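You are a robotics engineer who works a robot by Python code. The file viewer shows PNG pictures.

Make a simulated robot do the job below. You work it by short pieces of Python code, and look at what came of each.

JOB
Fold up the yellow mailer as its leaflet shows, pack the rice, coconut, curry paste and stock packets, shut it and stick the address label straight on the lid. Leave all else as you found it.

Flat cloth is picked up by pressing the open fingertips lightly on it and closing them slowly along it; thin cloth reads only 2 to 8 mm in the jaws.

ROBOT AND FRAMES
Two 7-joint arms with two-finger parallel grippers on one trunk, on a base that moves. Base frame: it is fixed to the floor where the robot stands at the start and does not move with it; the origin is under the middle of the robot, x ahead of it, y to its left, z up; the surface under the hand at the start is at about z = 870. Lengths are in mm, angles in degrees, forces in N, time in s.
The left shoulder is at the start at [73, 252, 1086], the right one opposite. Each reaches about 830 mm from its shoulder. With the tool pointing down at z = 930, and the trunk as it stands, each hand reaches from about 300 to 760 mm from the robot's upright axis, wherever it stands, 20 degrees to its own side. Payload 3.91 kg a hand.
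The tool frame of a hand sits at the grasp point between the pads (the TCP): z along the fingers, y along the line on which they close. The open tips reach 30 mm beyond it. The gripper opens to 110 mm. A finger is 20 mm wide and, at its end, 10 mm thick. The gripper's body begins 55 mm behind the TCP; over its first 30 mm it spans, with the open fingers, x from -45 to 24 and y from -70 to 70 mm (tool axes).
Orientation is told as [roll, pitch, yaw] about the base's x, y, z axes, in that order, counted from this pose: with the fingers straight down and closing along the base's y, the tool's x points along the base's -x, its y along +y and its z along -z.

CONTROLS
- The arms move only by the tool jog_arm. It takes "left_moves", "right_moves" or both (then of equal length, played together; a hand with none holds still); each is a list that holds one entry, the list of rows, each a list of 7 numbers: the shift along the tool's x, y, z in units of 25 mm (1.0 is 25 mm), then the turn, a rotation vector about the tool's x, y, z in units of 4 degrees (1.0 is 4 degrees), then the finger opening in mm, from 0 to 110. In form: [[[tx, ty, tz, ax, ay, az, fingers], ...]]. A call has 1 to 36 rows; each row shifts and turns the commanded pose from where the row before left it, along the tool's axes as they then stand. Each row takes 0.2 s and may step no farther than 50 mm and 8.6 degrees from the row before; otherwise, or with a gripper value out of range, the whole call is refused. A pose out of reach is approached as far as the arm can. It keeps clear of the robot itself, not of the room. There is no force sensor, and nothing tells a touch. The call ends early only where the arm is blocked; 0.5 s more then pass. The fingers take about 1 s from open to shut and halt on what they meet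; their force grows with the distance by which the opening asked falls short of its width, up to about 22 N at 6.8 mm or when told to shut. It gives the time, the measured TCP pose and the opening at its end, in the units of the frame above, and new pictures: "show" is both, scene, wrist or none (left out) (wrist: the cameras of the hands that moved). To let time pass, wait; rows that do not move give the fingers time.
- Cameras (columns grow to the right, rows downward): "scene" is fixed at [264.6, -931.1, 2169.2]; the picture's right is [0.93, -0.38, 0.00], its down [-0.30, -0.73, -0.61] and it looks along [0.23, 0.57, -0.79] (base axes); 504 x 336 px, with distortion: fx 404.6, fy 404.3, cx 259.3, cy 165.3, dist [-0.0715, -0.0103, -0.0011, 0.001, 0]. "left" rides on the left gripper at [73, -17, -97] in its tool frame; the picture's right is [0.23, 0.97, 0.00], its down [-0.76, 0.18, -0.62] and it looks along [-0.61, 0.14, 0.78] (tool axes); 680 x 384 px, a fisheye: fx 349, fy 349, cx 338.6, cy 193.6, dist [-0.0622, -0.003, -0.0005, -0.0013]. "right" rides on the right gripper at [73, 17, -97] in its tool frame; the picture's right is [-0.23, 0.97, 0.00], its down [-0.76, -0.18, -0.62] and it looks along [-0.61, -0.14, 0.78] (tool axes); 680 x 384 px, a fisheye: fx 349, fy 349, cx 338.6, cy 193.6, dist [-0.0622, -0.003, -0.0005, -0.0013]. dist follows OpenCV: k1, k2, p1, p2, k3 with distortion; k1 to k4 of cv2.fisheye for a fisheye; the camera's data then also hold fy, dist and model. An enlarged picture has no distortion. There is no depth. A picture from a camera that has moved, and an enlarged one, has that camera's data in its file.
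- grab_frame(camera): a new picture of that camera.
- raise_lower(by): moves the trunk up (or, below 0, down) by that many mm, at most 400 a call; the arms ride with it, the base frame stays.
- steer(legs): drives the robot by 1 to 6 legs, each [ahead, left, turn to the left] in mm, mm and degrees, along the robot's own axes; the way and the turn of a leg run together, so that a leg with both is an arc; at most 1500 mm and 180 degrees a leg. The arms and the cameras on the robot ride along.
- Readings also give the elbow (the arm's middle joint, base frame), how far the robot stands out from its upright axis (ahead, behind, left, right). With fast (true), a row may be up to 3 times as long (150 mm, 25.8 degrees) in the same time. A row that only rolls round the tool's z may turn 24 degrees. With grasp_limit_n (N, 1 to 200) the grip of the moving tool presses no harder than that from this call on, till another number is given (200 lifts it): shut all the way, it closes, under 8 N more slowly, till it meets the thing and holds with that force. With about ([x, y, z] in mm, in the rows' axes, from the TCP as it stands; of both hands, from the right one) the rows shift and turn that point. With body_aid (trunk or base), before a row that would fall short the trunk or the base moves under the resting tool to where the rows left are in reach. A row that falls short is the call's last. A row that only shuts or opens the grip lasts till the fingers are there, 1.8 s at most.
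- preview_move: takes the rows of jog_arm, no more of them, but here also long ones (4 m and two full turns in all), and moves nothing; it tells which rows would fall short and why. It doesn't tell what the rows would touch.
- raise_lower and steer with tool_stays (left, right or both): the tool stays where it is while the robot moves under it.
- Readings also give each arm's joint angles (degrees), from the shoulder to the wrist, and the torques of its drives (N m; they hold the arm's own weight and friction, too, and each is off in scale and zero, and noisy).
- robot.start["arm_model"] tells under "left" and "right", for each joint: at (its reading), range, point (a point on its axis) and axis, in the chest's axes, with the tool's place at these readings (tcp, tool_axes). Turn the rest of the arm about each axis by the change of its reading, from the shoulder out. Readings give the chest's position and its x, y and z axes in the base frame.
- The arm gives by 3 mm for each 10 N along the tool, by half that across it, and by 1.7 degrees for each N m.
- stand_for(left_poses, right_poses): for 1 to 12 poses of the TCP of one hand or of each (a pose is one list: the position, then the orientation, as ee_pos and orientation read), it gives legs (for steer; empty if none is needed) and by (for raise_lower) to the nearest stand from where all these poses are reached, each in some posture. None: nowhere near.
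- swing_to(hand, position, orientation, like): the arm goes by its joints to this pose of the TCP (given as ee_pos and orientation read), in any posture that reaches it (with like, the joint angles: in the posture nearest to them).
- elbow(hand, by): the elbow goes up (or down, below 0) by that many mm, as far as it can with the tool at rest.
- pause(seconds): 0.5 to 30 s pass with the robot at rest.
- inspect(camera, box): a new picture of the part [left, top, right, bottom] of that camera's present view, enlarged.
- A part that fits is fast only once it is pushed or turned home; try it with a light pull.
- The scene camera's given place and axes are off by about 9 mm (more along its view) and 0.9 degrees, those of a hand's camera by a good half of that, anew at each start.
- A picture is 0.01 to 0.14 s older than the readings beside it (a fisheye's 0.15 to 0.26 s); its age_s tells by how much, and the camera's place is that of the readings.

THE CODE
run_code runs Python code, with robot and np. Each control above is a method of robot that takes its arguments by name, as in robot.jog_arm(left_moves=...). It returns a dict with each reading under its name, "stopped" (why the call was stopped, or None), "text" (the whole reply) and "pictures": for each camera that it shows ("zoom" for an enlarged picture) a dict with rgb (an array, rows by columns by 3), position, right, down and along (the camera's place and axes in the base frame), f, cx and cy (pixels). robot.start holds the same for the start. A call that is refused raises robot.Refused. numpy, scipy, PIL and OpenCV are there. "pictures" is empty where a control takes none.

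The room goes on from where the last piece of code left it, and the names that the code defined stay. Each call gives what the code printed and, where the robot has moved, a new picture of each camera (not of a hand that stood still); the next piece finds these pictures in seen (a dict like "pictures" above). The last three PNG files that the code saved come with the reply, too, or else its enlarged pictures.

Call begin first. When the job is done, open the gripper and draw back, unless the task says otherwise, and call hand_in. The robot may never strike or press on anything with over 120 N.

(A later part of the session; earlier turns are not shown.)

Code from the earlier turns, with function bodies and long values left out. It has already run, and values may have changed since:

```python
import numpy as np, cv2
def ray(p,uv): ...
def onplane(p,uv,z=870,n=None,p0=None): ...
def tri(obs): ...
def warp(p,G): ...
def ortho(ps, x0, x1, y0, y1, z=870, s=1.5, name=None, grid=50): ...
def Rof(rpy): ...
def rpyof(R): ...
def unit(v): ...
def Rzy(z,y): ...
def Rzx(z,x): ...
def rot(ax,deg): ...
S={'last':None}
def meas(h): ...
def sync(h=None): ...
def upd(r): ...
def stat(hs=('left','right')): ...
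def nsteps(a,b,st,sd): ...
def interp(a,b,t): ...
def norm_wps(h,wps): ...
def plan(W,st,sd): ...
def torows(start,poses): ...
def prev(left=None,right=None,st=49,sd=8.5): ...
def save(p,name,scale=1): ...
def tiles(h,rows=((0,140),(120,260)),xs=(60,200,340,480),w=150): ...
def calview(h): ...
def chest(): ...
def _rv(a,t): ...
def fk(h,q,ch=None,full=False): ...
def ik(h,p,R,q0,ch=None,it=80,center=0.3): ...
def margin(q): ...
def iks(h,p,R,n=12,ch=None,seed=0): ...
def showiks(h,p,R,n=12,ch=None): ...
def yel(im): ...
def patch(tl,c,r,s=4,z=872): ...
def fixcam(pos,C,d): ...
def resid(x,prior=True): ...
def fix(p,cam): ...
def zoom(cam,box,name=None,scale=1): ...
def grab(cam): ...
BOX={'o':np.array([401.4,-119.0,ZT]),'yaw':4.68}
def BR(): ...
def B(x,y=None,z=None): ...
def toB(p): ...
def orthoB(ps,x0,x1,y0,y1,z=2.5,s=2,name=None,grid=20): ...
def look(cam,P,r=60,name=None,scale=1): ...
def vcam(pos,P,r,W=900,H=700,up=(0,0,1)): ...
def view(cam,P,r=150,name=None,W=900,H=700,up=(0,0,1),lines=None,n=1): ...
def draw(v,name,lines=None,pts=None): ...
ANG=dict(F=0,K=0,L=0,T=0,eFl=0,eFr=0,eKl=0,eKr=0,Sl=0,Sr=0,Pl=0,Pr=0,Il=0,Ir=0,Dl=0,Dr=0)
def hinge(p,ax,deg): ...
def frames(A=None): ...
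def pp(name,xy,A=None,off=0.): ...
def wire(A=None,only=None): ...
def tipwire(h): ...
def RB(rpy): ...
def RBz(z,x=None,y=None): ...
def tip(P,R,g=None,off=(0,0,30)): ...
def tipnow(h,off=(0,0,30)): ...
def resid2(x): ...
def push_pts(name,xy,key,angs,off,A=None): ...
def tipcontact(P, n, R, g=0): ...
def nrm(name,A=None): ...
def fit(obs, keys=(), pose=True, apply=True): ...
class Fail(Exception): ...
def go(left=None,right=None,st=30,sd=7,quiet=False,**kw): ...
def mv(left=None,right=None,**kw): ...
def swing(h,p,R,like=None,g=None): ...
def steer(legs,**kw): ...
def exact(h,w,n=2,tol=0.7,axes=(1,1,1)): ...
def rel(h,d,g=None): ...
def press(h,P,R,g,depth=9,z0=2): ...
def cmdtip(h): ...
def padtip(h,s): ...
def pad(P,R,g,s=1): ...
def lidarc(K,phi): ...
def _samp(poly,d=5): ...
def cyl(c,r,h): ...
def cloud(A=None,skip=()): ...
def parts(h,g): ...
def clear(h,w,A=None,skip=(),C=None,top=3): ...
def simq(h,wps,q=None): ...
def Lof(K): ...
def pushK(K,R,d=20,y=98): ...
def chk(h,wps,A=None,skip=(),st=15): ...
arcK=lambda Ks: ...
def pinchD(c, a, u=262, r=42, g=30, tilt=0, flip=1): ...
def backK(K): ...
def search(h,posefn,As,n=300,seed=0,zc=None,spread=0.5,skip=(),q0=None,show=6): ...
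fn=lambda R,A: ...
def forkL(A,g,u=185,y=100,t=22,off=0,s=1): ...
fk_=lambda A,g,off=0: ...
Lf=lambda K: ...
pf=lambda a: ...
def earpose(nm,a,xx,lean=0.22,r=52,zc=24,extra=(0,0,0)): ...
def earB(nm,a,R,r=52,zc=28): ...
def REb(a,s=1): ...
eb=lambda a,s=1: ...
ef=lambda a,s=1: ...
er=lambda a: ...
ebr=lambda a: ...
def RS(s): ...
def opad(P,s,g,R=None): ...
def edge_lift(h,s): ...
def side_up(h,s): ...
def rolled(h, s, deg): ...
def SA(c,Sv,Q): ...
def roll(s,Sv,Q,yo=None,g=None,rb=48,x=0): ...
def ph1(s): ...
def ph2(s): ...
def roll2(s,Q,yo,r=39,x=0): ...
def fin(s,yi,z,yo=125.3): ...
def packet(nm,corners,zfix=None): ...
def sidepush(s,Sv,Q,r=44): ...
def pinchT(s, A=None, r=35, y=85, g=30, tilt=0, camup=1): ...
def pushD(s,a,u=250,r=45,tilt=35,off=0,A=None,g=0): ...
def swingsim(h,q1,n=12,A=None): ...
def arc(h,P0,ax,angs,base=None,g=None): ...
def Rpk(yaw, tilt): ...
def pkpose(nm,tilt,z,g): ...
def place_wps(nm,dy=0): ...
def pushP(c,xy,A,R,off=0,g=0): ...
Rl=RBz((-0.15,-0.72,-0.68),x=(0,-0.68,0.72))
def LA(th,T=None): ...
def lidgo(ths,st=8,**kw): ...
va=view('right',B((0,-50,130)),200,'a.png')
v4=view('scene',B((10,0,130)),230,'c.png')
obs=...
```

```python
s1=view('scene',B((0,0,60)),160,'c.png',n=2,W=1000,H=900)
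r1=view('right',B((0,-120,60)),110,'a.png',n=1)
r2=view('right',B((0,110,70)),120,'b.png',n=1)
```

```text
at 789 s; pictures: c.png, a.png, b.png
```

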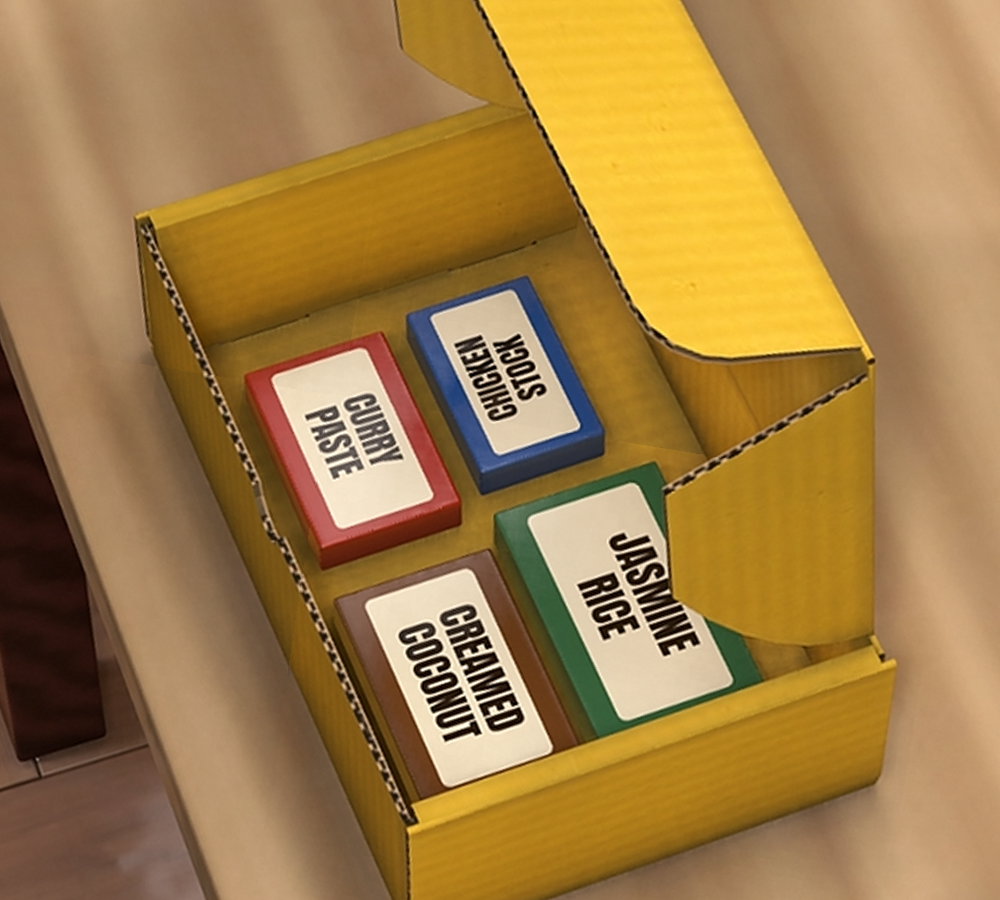

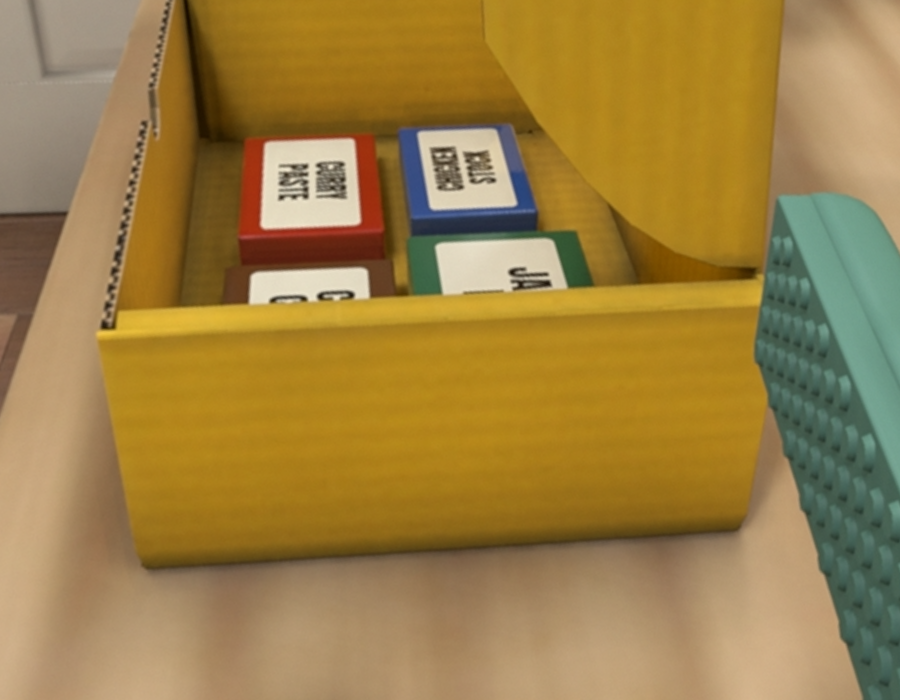

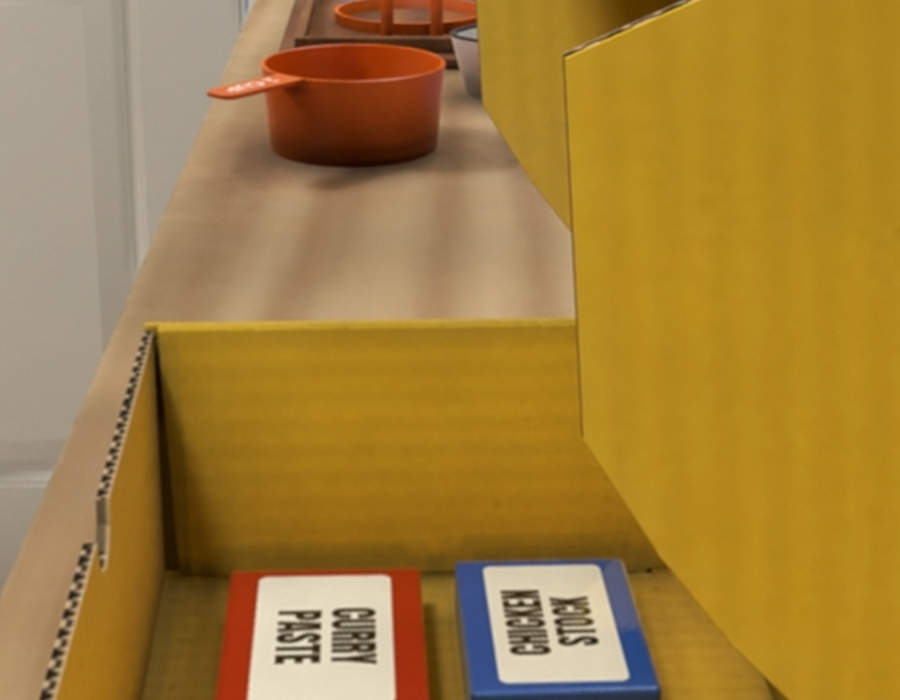

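```python
ANG.update(K=90,F=90,L=4,Dl=91,Dr=89,T=66)
tray=[(s1,(137,216),'Sl',(-80.5,197)),(s1,(408,828),'Sr',(-80.5,-197)),(s1,(894,661),'Sr',(80.5,-197)),(s1,(879,781),'Sr',(80.5,-123.5),-1.2),(s1,(308,316),'base',(-28,115),1.2),(s1,(449,270),'base',(28,115),1.2),(s1,(535,242),'base',(56,115),1.2),
 (r1,(98,333),'Sr',(-80.5,-197)),(r1,(143,567),'Sr',(-80.5,-123.5),-1.2),(r1,(742,528),'Sr',(80.5,-123.5),-1.2),(r2,(145,324),'Sl',(-80.5,197)),(r2,(650,570),'base',(56,115),1.2)]
fit(tray,keys=[])
lid=[(s1,(871,361),'L',(307.5,-112.5)),(s1,(665,491),'Dr',(279,-176)),(s1,(672,598),'Dr',(221,-176)),(s1,(402,48),'Dl',(221,176)),(s1,(873,637),'K',(152.5,-120.5)),(r2,(565,55),'Dr',(279,-176)),(r2,(583,437),'Dr',(221,-176)),(r2,(482,100),'Dl',(221,176)),
 (va,(626,131),'L',(307.5,-112.5)),(va,(406,160),'Dl',(279,176)),(v4,(318,133),'Dl',(279,176)),(v4,(428,47),'L',(307.5,112.5)),(v4,(477,355),'T',(374.5,-88)),(v4,(329,84),'T',(374.5,88)),(s1,(146,226),'F',(-152,120.5)),(s1,(410,818),'F',(-152,-120.5)),(r1,(108,326),'F',(-152,-120.5))]
fit(lid,keys=['K','L','T','Dl','Dr','F'],pose=False)
draw(s1,'c.png',wire()); draw(va,'a.png',wire())
```

```text
pose [ 405.19 -117.91  870.7 ] 10.89 d [-0.06 -2.85 -0.23] {} res [0.5 0.8 0.1 0.5 1.2 1.  0.9 0.2 0.5 1.  1.  0.5]
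pose [ 405.19 -117.91  870.7 ] 10.89 d [0. 0. 0.] {'K': 91.9, 'L': 2.0, 'T': 64.7, 'Dl': 93.9, 'Dr': 89.2, 'F': 90.8} res [0.2 0.4 0.  0.3 3.4 1.  0.2 1.3 0.5 1.2 0.8 0.7 1.1 0.2 0.7 0.8 0.8]
at 789 s; pictures: c.png, a.png
```

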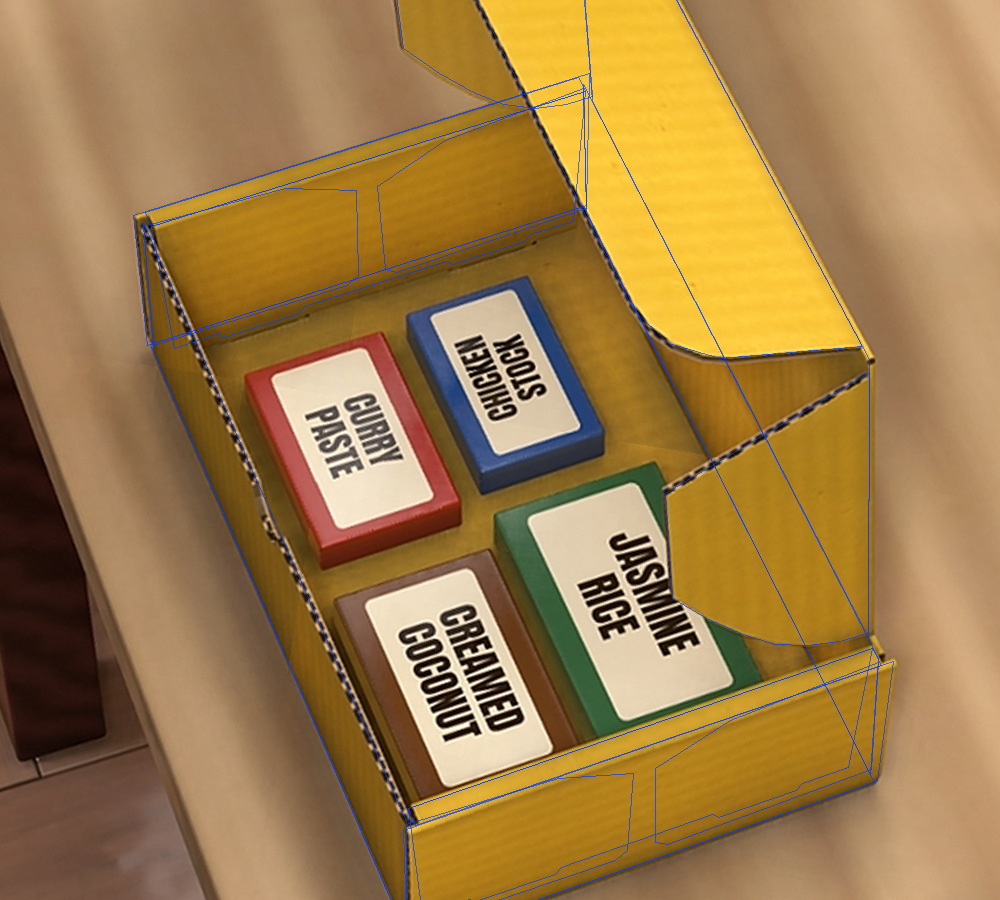

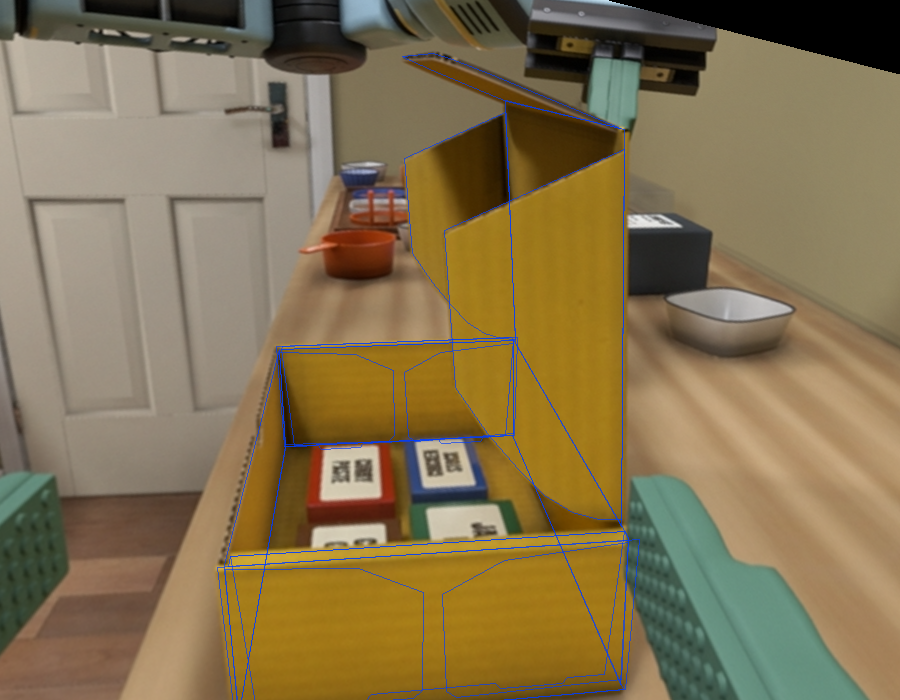

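```python
ANG.update(K=91.5,L=2.4,Dl=93,F=90.5)
Rs=RBz((0.2,0.88,-0.42),x=(0,0,1))
ws=pushP('F',(-79.5-38,-68),None,Rs,off=0.5); print(np.round(toB(ws[0]+ws[1]@[0,0,30])),clear('right',ws))
print(np.round(ik('right',ws[0],ws[1],S['last']['right_joint angles'])[0]))
for tl in (0,6):
  Rq=Rpk(BOX['yaw'],tl); q=np.array([110,14,-90,100,-100,100,-83.])
  for th in (86,70,50,30,10):
    w=pushP('L',(290,-5),LA(th),Rq,g=70); q,e=ik('left',w[0],w[1],q); print(tl,th,np.round(toB(w[0]+w[1]@[0,0,30])),np.round(q),round(e,1),clear('left',w,LA(th)))
Rq=Rpk(BOX['yaw'],0); w=pushP('K',(79.5+45,-35),LA(30),Rq,g=100); q,e=ik('left',w[0],w[1],q); print(np.round(toB(w[0]+w[1]@[0,0,30])),np.round(q),round(e,1),clear('left',w,LA(30)))
```

```text
[-92. -68.  35.] [(0.9, 'tip+', 'F'), (10.5, 'tip-', 'F'), (2.7, 'fin+', 'F'), (7.9, 'fin+', 'Sr'), (8.5, 'fin+', 'eFr')]
[ 77.  63. -89. 124. -63.  20. -64.]
0 86 [ 79.  -5. 211.] [ 130.    7.  -99.   73.  -70.   89. -109.] 0.0 [(0.0, 'tip-', 'L'), (0.0, 'tip+', 'L'), (11.0, 'fin-', 'T'), (11.0, 'fin+', 'T'), (11.5, 'fin+', 'L')]
0 70 [ 42.  -5. 204.] [ 130.   10.  -98.   83.  -70.   88. -102.] 0.0 [(0.0, 'tip+', 'L'), (0.0, 'tip-', 'L'), (13.9, 'fin+', 'T'), (13.9, 'fin-', 'T'), (13.9, 'fin+', 'L')]
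0 50 [  0.  -5. 180.] [128.  11. -98.  93. -73.  85. -93.] 0.0 [(0.0, 'tip+', 'L'), (0.0, 'tip-', 'L'), (19.2, 'fin-', 'T'), (19.2, 'fin+', 'T'), (19.2, 'fin+', 'L')]
0 30 [-31.  -5. 144.] [125.  12. -98. 101. -77.  82. -86.] 0.0 [(0.0, 'tip+', 'L'), (0.0, 'tip-', 'L'), (25.3, 'fin+', 'T'), (25.3, 'fin-', 'T'), (25.3, 'fin+', 'L')]
0 10 [-49.  -5. 100.] [ 120.   12. -100.  104.  -83.   80.  -82.] 0.0 [(0.3, 'tip+', 'L'), (0.3, 'tip-', 'L'), (29.3, 'fin+', 'L'), (29.3, 'fin-', 'L'), (30.6, 'fin+', 'T')]
6 86 [ 79.  -5. 212.] [ 130.    9.  -98.   79.  -76.   87. -105.] 0.0 [(-0.6, 'tip-', 'T'), (-0.6, 'tip+', 'T'), (9.5, 'fin+', 'T'), (9.5, 'fin-', 'T'), (11.3, 'fin+', 'L')]
6 70 [ 42.  -5. 205.] [131.  11. -98.  88. -76.  86. -97.] 0.0 [(0.0, 'tip+', 'L'), (0.0, 'tip-', 'L'), (12.7, 'fin-', 'T'), (12.7, 'fin+', 'T'), (12.7, 'fin+', 'L')]
6 50 [  0.  -5. 181.] [129.  12. -98.  98. -78.  84. -89.] 0.0 [(0.0, 'tip+', 'L'), (0.0, 'tip-', 'L'), (17.4, 'fin-', 'T'), (17.4, 'fin+', 'T'), (17.4, 'fin+', 'L')]
6 30 [-31.  -5. 145.] [126.  12. -99. 105. -83.  82. -82.] 0.0 [(0.0, 'tip+', 'L'), (0.0, 'tip-', 'L'), (23.4, 'fin+', 'T'), (23.4, 'fin-', 'T'), (23.4, 'fin+', 'L')]
6 10 [-48.  -5. 100.] [ 121.   11. -100.  108.  -89.   80.  -77.] 0.0 [(0.1, 'tip+', 'L'), (0.1, 'tip-', 'L'), (28.4, 'fin-', 'L'), (28.4, 'fin+', 'L'), (29.3, 'fin+', 'T')]
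[ 90. -35.  46.] [ 109.    2.  -98.   66.  -88.   82. -109.] 0.0 [(0.1, 'tip+', 'K'), (0.1, 'tip-', 'K'), (0.9, 'fin+', 'L'), (0.9, 'fin-', 'L'), (0.9, 'fin-', 'K')]
at 789 s; pictures: none, as the robot has not moved
```

```python
Rq=Rpk(BOX['yaw'],0)
wsa=pushP('F',(-79.5-38,-68),None,Rs,off=12); wpsr=[tip((-100,-240,130),Rs,0),tip((-108,-150,70),Rs,0),wsa]
w0=pushP('L',(288,-5),LA(86),Rq,off=12,g=70); wpsl=[rel('left',[10,10,30]),tip((125,60,240),Rq,70),tip((100,-5,235),Rq,70),w0]
chk('right',wpsr); chk('left',wpsl)
mv(right=wpsr); exact('right',wsa)
mv(right=[rel('right',[9,0,0])],st=5); exact('right',pushP('F',(-79.5-38,-68),None,Rs,off=1))
mv(left=wpsl); exact('left',w0)
va=view('right',B((-80,-60,40)),70,'a.png',lines=wire())
v4=view('scene',B((10,0,130)),230,'c.png',lines=wire())
```

```text
chk right 20 [(12.2, 'tip+', 'F', 19), (14.2, 'fin+', 'F', 19), (14.2, 'tip+', 'Sr', 15), (14.6, 'fin+', 'Sr', 17), (15.9, 'fin+', 'eFr', 17), (18.8, 'fin+', 'Ir', 17)]
chk left 26 [(11.9, 'tip+', 'L', 25), (11.9, 'tip-', 'L', 25), (15.9, 'fin+', 'L', 25), (15.9, 'fin+', 'T', 25), (15.9, 'fin-', 'L', 25), (15.9, 'fin-', 'T', 25)]
right [ 318.4 -231.4  919.9] [-0.3, 65.2, -91.6] g 0.0 err [ 2.4 -0.2  1.9] 0.6 J [88, 63, -104, 126, -50, 15, -75] elb [205, -666, 1120]
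right tip [-104.28  -67.     35.82] err [-1.06  0.65  1.2 ]
right [ 324.8 -229.4  916.9] [-0.2, 65.0, -91.7] g 0.0 err [ 1.7  0.2 -0.4] 0.4 J [88, 63, -103, 124, -49, 16, -75] elb [208, -662, 1118]
right tip [-90.47 -66.41  35.32] err [1.44 1.77 0.8 ]
left [ 494.8 -103.7 1109.1] [0.1, -0.3, 11.4] g 70.4 err [-1.   1.9 -1.9] 0.6 J [121, 7, -86, 70, -83, 98, -109] elb [315, 143, 1251]
left tip [ 91.74  -5.4  209.5 ] err [ 0.4  -0.33 -0.77]
at 801 s; pictures: scene, right, left, a.png, c.png
```

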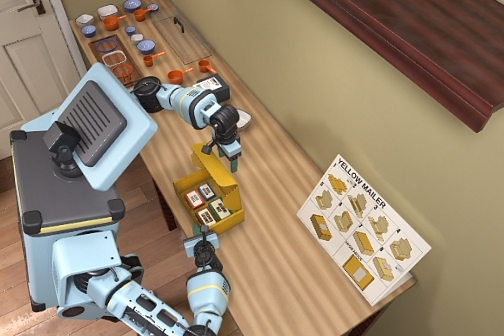

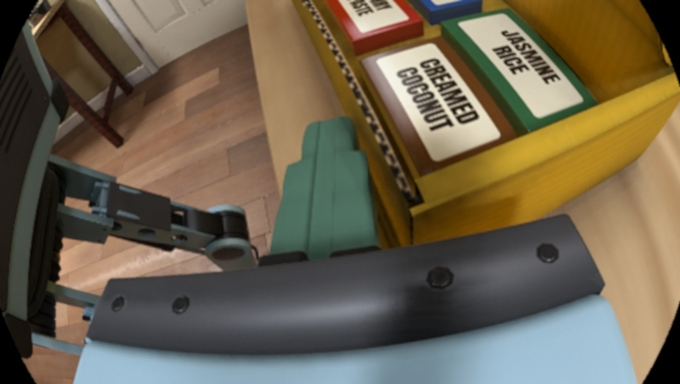

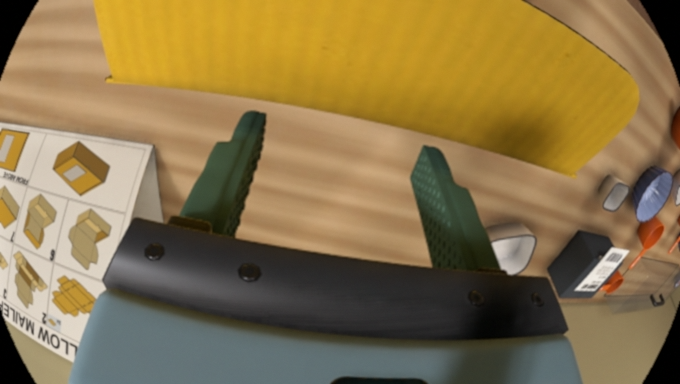

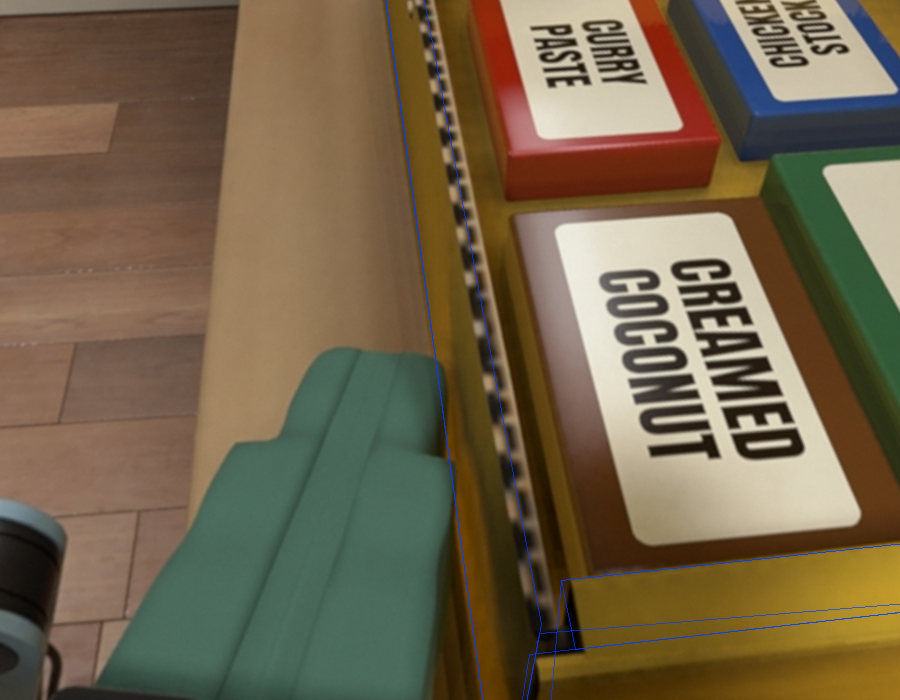

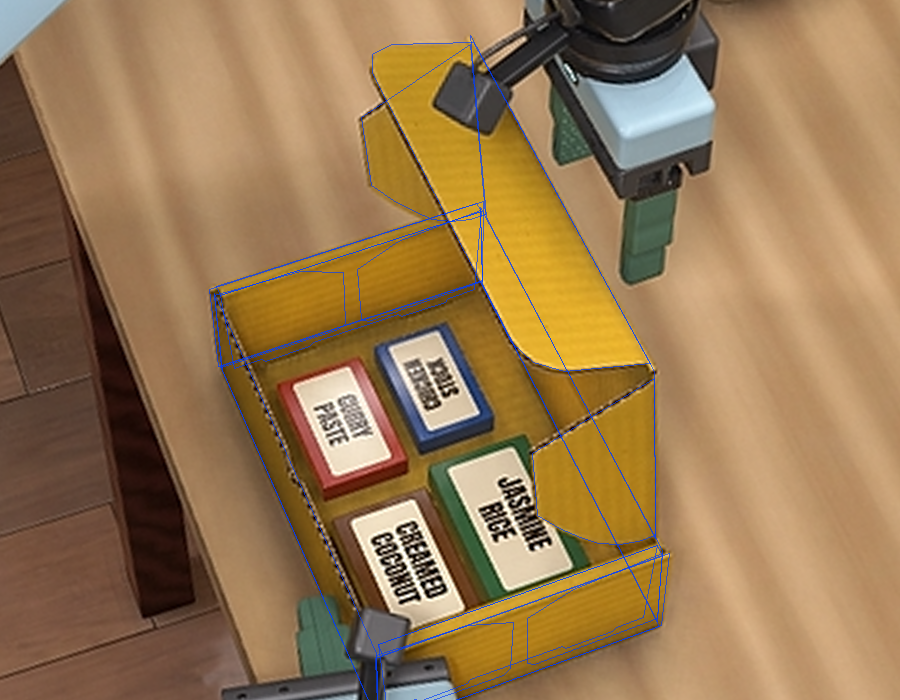

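```python
def lidgo(ths,st=8,**kw): return mv(left=[pushP('L',(288,-5),LA(t),Rq,g=70) for t in ths],st=st,**kw)
for th in (60,45,30,20): print(th,clear('right',meas('right')+(0,),LA(th),skip=('F','Sr','eFr','Ir','Pr','base')))
lidgo([86,80,74,68,63,59,55])
upd(robot.pause(seconds=0.5))
ANG.update(LA(55))
va=view('right',B((30,-60,90)),130,'a.png',lines=wire())
v4=view('scene',B((10,0,110)),180,'c.png',lines=wire())
v5=view('scene',B((30,-100,90)),90,'b.png')
```

```text
60 [(26.3, 'tip+', 'table'), (26.3, 'tip-', 'table'), (31.6, 'block', 'table'), (37.6, 'fin+', 'table'), (37.6, 'fin-', 'table')]
45 [(26.3, 'tip+', 'table'), (26.3, 'tip-', 'table'), (26.2, 'cam', 'T'), (31.6, 'block', 'table'), (32.5, 'body', 'Dr')]
30 [(26.3, 'tip+', 'table'), (26.3, 'tip-', 'table'), (25.6, 'fin+', 'Dr'), (26.7, 'body', 'Dr'), (31.6, 'block', 'table')]
20 [(24.0, 'tip-', 'T'), (26.3, 'tip+', 'table'), (15.4, 'fin-', 'T'), (19.9, 'fin+', 'T'), (22.0, 'fin+', 'Dr')]
left [ 415.9 -119.  1083.1] [0.1, -0.1, 11.1] g 70.3 err [-0.9  1.8 -3.5] 0.2 J [119, 12, -86, 91, -82, 96, -93] elb [313, 170, 1238]
at 804 s; pictures: scene, left, a.png, c.png, b.png
```

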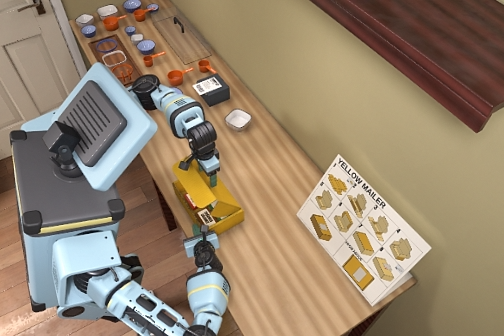

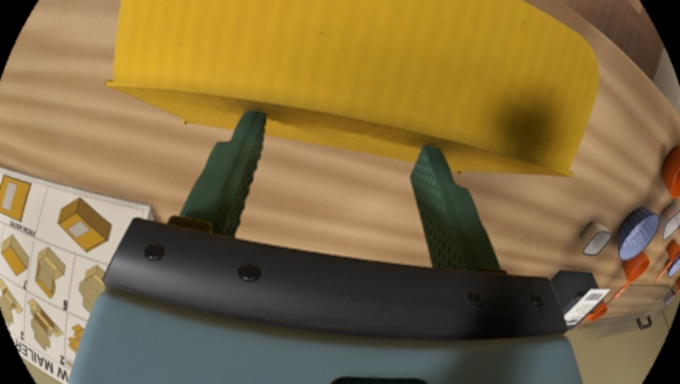

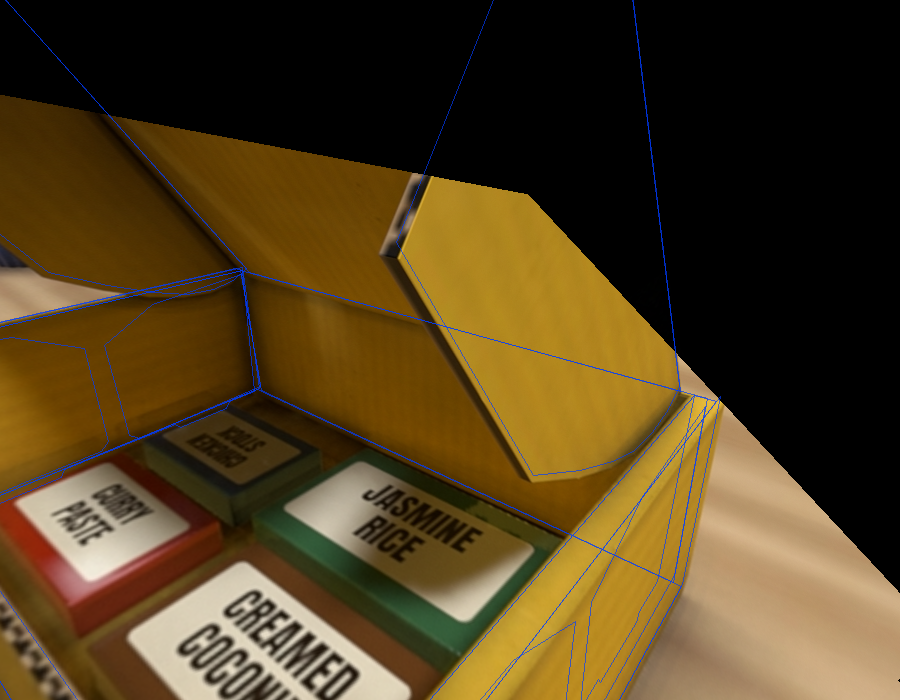

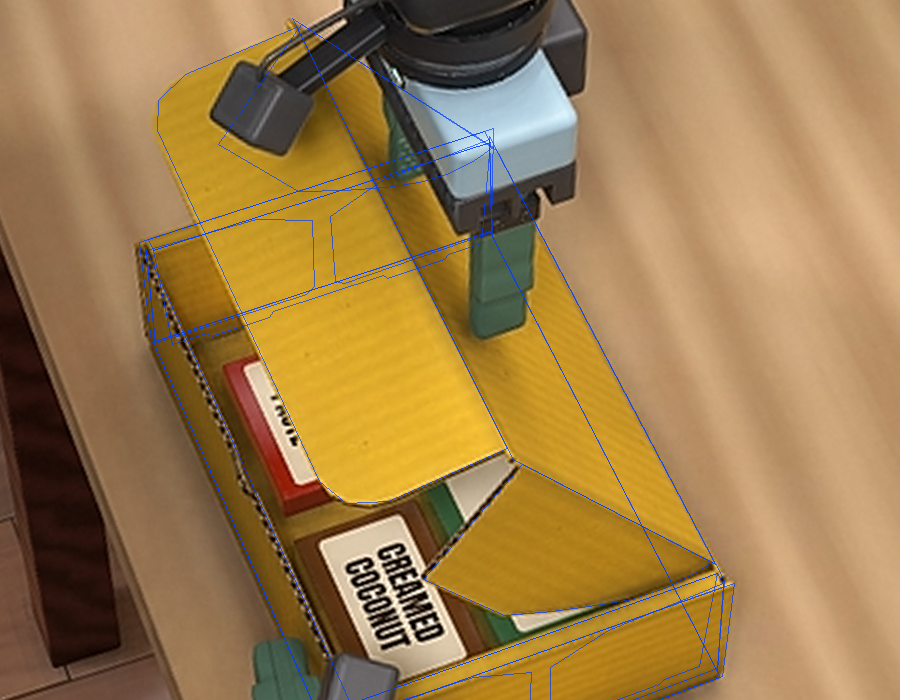

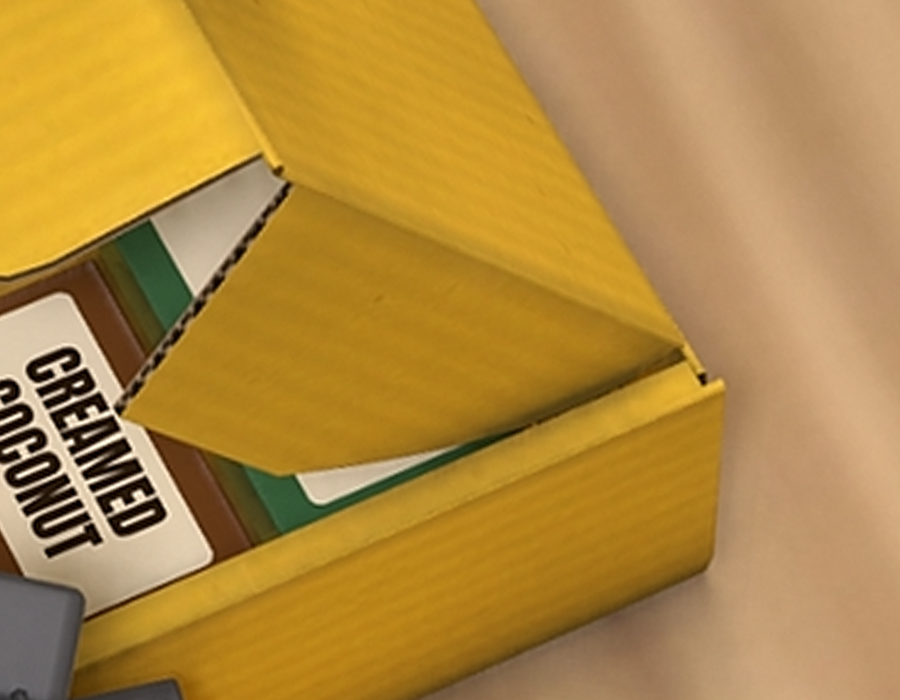

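```python
lidgo([50,45,40,35,30])
upd(robot.pause(seconds=0.5))
ANG.update(LA(30))
va=view('right',B((0,-40,80)),130,'a.png',lines=wire())
v4=view('scene',B((10,0,110)),180,'c.png',lines=wire())
```

```text
left [ 377.  -128.2 1041.2] [0.1, -0.1, 11.1] g 70.4 err [-0.5  0.1 -2.5] 0.2 J [115, 12, -88, 100, -85, 92, -85] elb [316, 174, 1218]
at 807 s; pictures: scene, left, a.png, c.png
```

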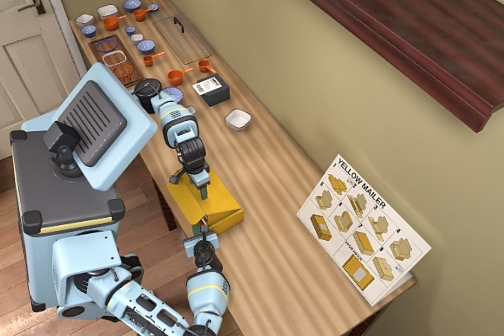

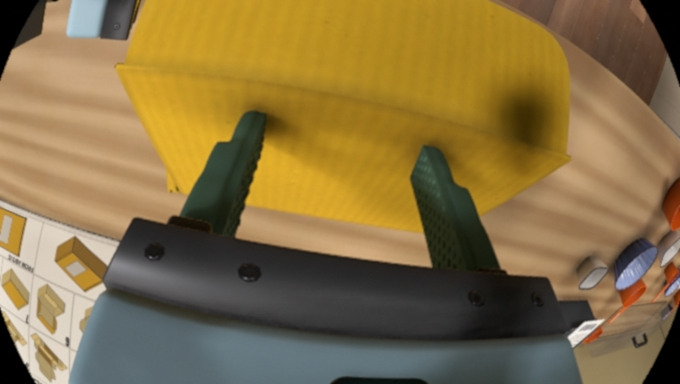

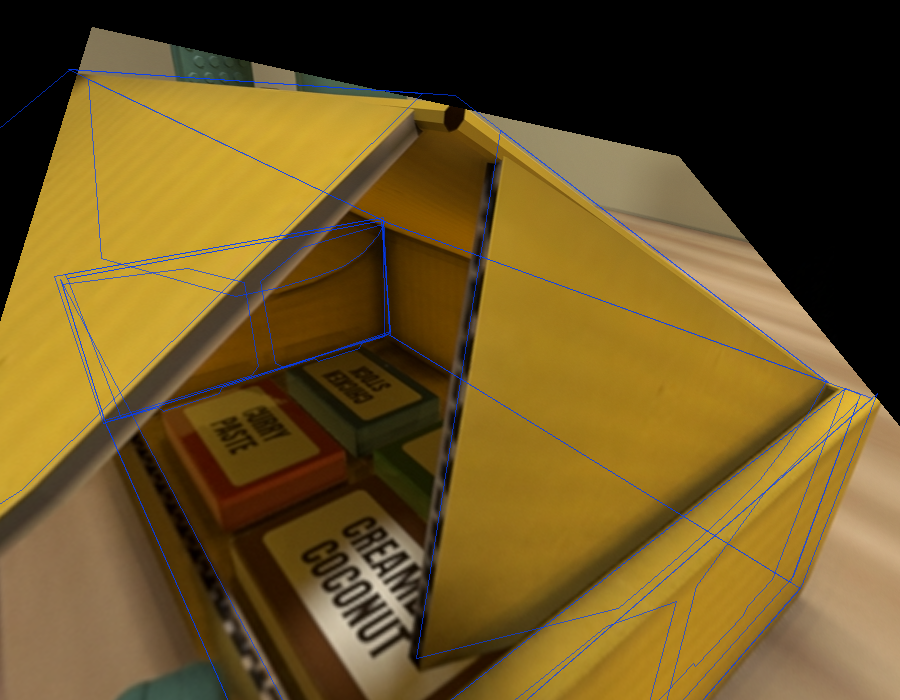

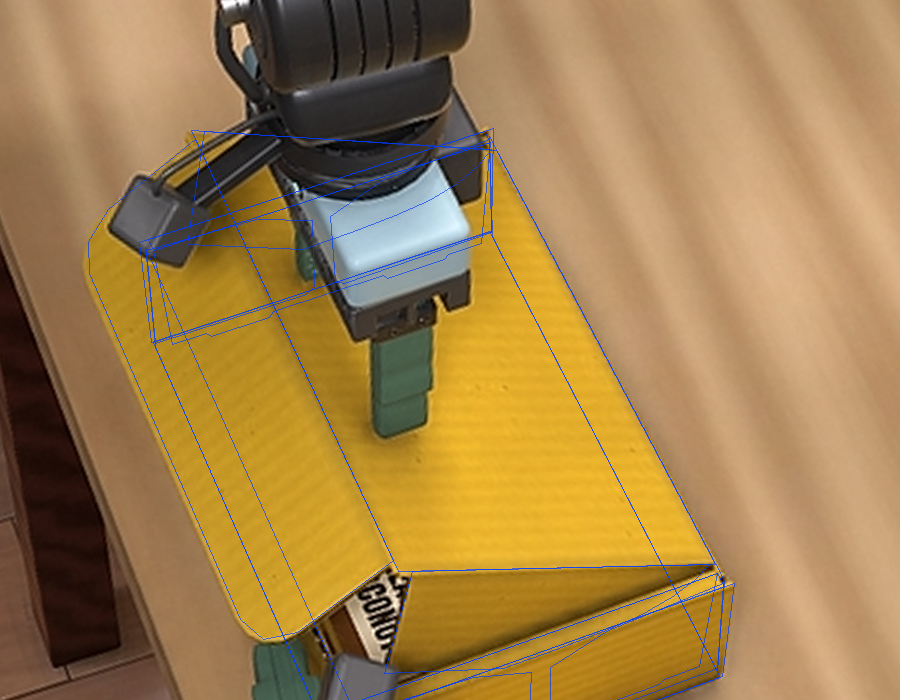

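```python
Rside=RBz((0.0,1,-0.05),x=(0,0,1))
mv(right=[rel('right',[-8,0,0]),tip((-108,-160,70),Rs,0),tip((-60,-235,90),Rside,100)],st=20)
lidgo([25,20,15,11])
upd(robot.pause(seconds=3))
vh=view('right',B((-20,-60,70)),150,'b.png',lines=wire(LA(11)))
lidgo([16,22,28,34,40,46])
upd(robot.pause(seconds=2))
ANG.update(LA(34))
va=view('right',B((-20,-60,100)),150,'a.png',lines=wire())
v4=view('scene',B((10,0,110)),180,'c.png',lines=wire())
```

```text
right [ 395.  -389.8  961.2] [0.8, 87.5, -77.8] g 100.0 err [-1.4 -0.4 -1. ] 0.6 J [77, 67, -84, 89, -8, 74, -116] elb [178, -678, 1108]
left [ 360.3 -132.1  999.8] [0.1, -0.1, 11.0] g 70.2 err [-0.1 -0.5 -2.4] 0.2 J [112, 12, -92, 104, -89, 88, -82] elb [314, 175, 1197]
left [ 399.8 -124.  1070.8] [0.2, 0.0, 11.0] g 70.4 err [-0.8 -0.1 -2.4] 0.2 J [118, 12, -86, 95, -83, 95, -90] elb [314, 171, 1233]
at 820 s; pictures: scene, right, left, b.png, a.png, c.png
```

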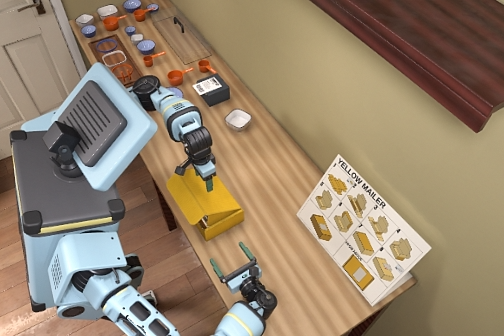

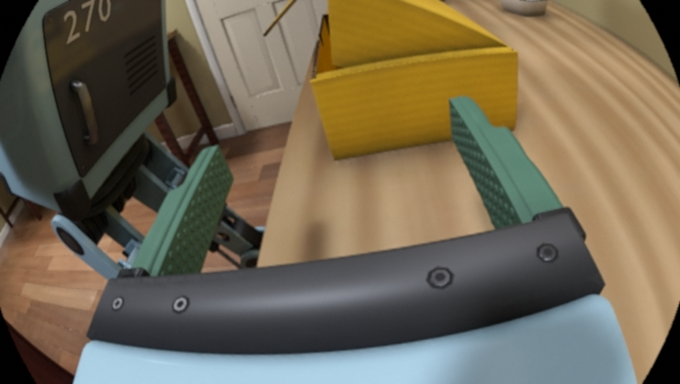

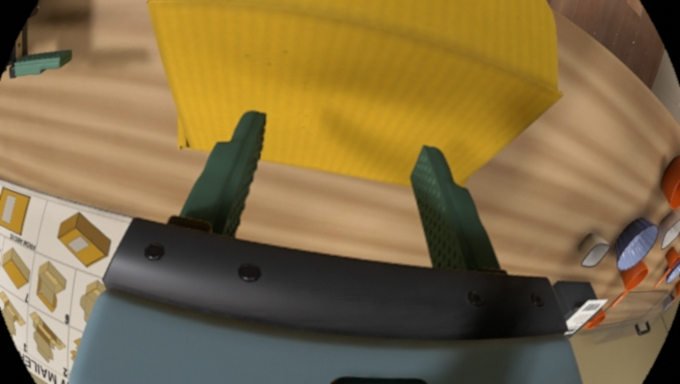

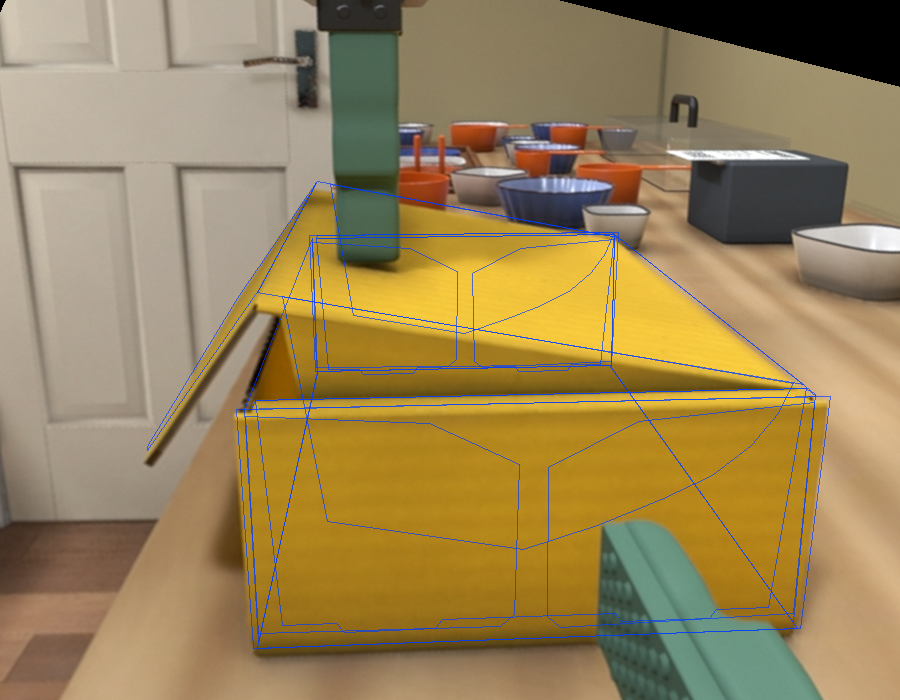

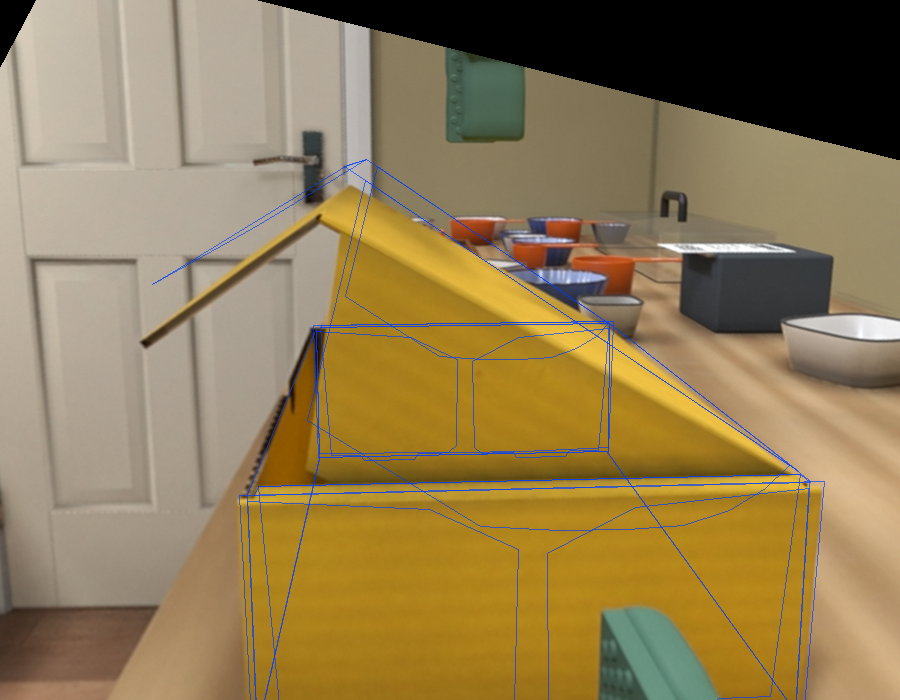

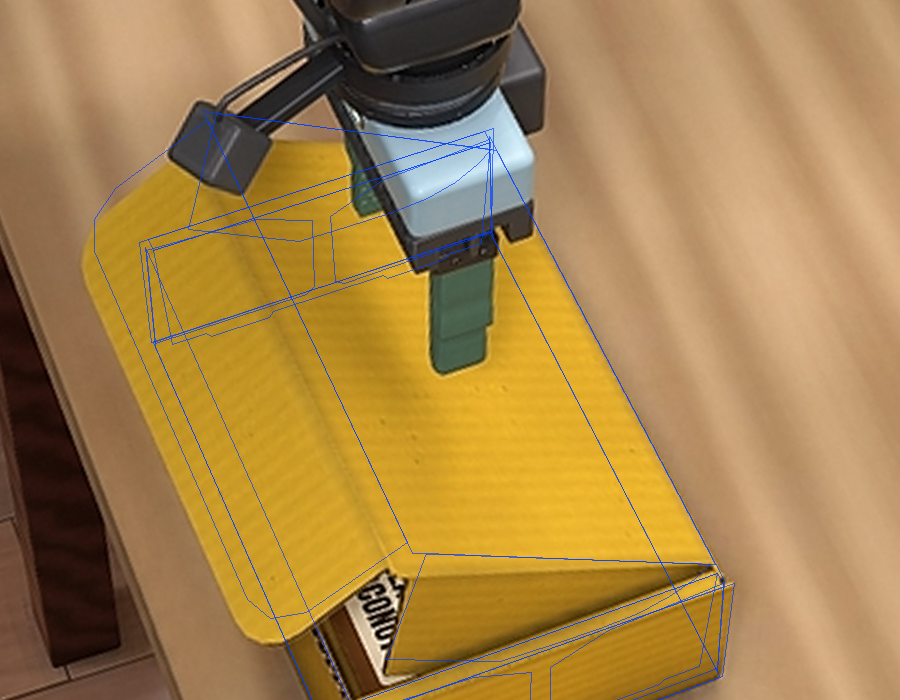

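```python
fit([(va,(321,216),'L',(307.5,-112.5)),(va,(144,346),'T',(374.5,-92)),(va,(352,187),'L',(307.5,112.5)),(va,(307,470),'Dr',(279,-176))],keys=['L','T'],pose=False); print(180-ANG['K']-ANG['L'])
wb0=pushP('K',(79.5+42,-35),None,Rq,off=12,g=100); wb1=pushP('K',(79.5+42,-35),None,Rq,off=1.5,g=100)
wpsl=[tip((60,-20,170),Rq,90),tip((104,-35,120),Rq,100),wb0]; chk('left',wpsl+[wb1])
mv(left=wpsl,st=25); exact('left',wb0); mv(left=[rel('left',[-8,0,0])],st=5); exact('left',wb1)
Rr=RBz((0.25,0.95,-0.12),x=(0,0,1))
def tuckw(th,T,off=0): return pushP('T',(307.5+35,-72),LA(th,T),Rr,off=off)
wpsr=[tip((-110,-200,150),Rr,0),tip((-110,-120,150),Rr,0),tuckw(28.5,65,12)]; chk('right',wpsr)
for th,T in ((29,65),(30,85),(30,107),(19,107),(16,105)):
    w=tuckw(th,T); print(th,T,np.round(toB(w[0]+w[1]@[0,0,30])),clear('right',w,LA(th,T)),np.round(pp('T',(374.5,0),LA(th,T))))
mv(right=wpsr,st=25); exact('right',wpsr[-1])
va=view('right',B((-70,-90,100)),90,'a.png',lines=wire())
v4=view('scene',B((10,0,90)),200,'c.png',lines=wire())
```

```text
pose [ 405.19 -117.91  870.7 ] 10.89 d [0. 0. 0.] {'L': 59.9, 'T': 65.1} res [1.1 1.5 1.1 1.1]
28.56091447896106
chk left 17 [(0.8, 'fin+', 'K', 16), (0.8, 'fin+', 'L', 16), (0.8, 'fin-', 'K', 16), (0.8, 'fin-', 'L', 16), (1.5, 'tip+', 'K', 16), (1.5, 'tip-', 'K', 16)]
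left [ 512.9 -132.3  942.3] [-0.1, -0.2, 11.2] g 100.0 err [ 1.3  0.8 -1.9] 0.4 J [106, 1, -93, 62, -93, 85, -112] elb [319, 110, 1160]
left tip [101.27 -35.3   42.  ] err [-0.37 -0.32 -1.53]
left [ 502.5 -133.9  942.6] [-0.1, -0.2, 11.2] g 100.0 err [ 0.3  1.1 -3.7] 0.4 J [106, 2, -93, 66, -93, 85, -109] elb [322, 111, 1164]
left tip [ 90.31 -35.12  43.7 ] err [-0.87 -0.24  0.44]
chk right 17 [(12.3, 'tip+', 'T', 16), (16.0, 'fin+', 'T', 16), (17.7, 'tip-', 'T', 16), (24.0, 'fin-', 'T', 16), (38.3, 'fin+', 'L', 16), (44.1, 'fin+', 'Dr', 16)]
29 65 [-96. -68. 140.] [(1.6, 'tip+', 'T'), (5.7, 'tip-', 'T'), (4.4, 'fin+', 'T'), (12.0, 'fin-', 'T'), (31.0, 'fin+', 'L')] [[-112.    0.  110.]]
30 85 [-87. -68. 134.] [(1.8, 'tip+', 'T'), (8.1, 'tip-', 'T'), (5.0, 'fin+', 'T'), (15.5, 'fin-', 'T'), (23.1, 'fin+', 'L')] [[-95.   0.  97.]]
30 107 [-75. -68. 126.] [(1.1, 'tip+', 'T'), (9.5, 'tip-', 'T'), (4.9, 'fin+', 'T'), (14.1, 'fin+', 'Dr'), (14.9, 'fin+', 'L')] [[-72.   0.  86.]]
19 107 [-81. -69.  90.] [(0.5, 'tip+', 'T'), (5.2, 'tip+', 'F'), (4.0, 'fin+', 'T'), (7.3, 'fin+', 'F'), (8.2, 'fin+', 'Ir')] [[-71.   0.  58.]]
16 105 [-83. -70.  81.] [(-3.4, 'tip+', 'F'), (0.4, 'tip+', 'T'), (-1.3, 'fin+', 'F'), (1.2, 'fin+', 'Sr'), (3.2, 'fin+', 'Ir')] [[-73.   0.  50.]]
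right [ 313.9 -234.  1023. ] [-0.3, 83.2, -93.9] g 0.0 err [-0.1  0.3  0.8] 0.3 J [80, 71, -86, 133, -11, 18, -107] elb [165, -692, 1121]
right tip [-104.26  -67.78  147.5 ] err [-0.3   0.43 -0.39]
at 829 s; pictures: scene, right, left, a.png, c.png
```

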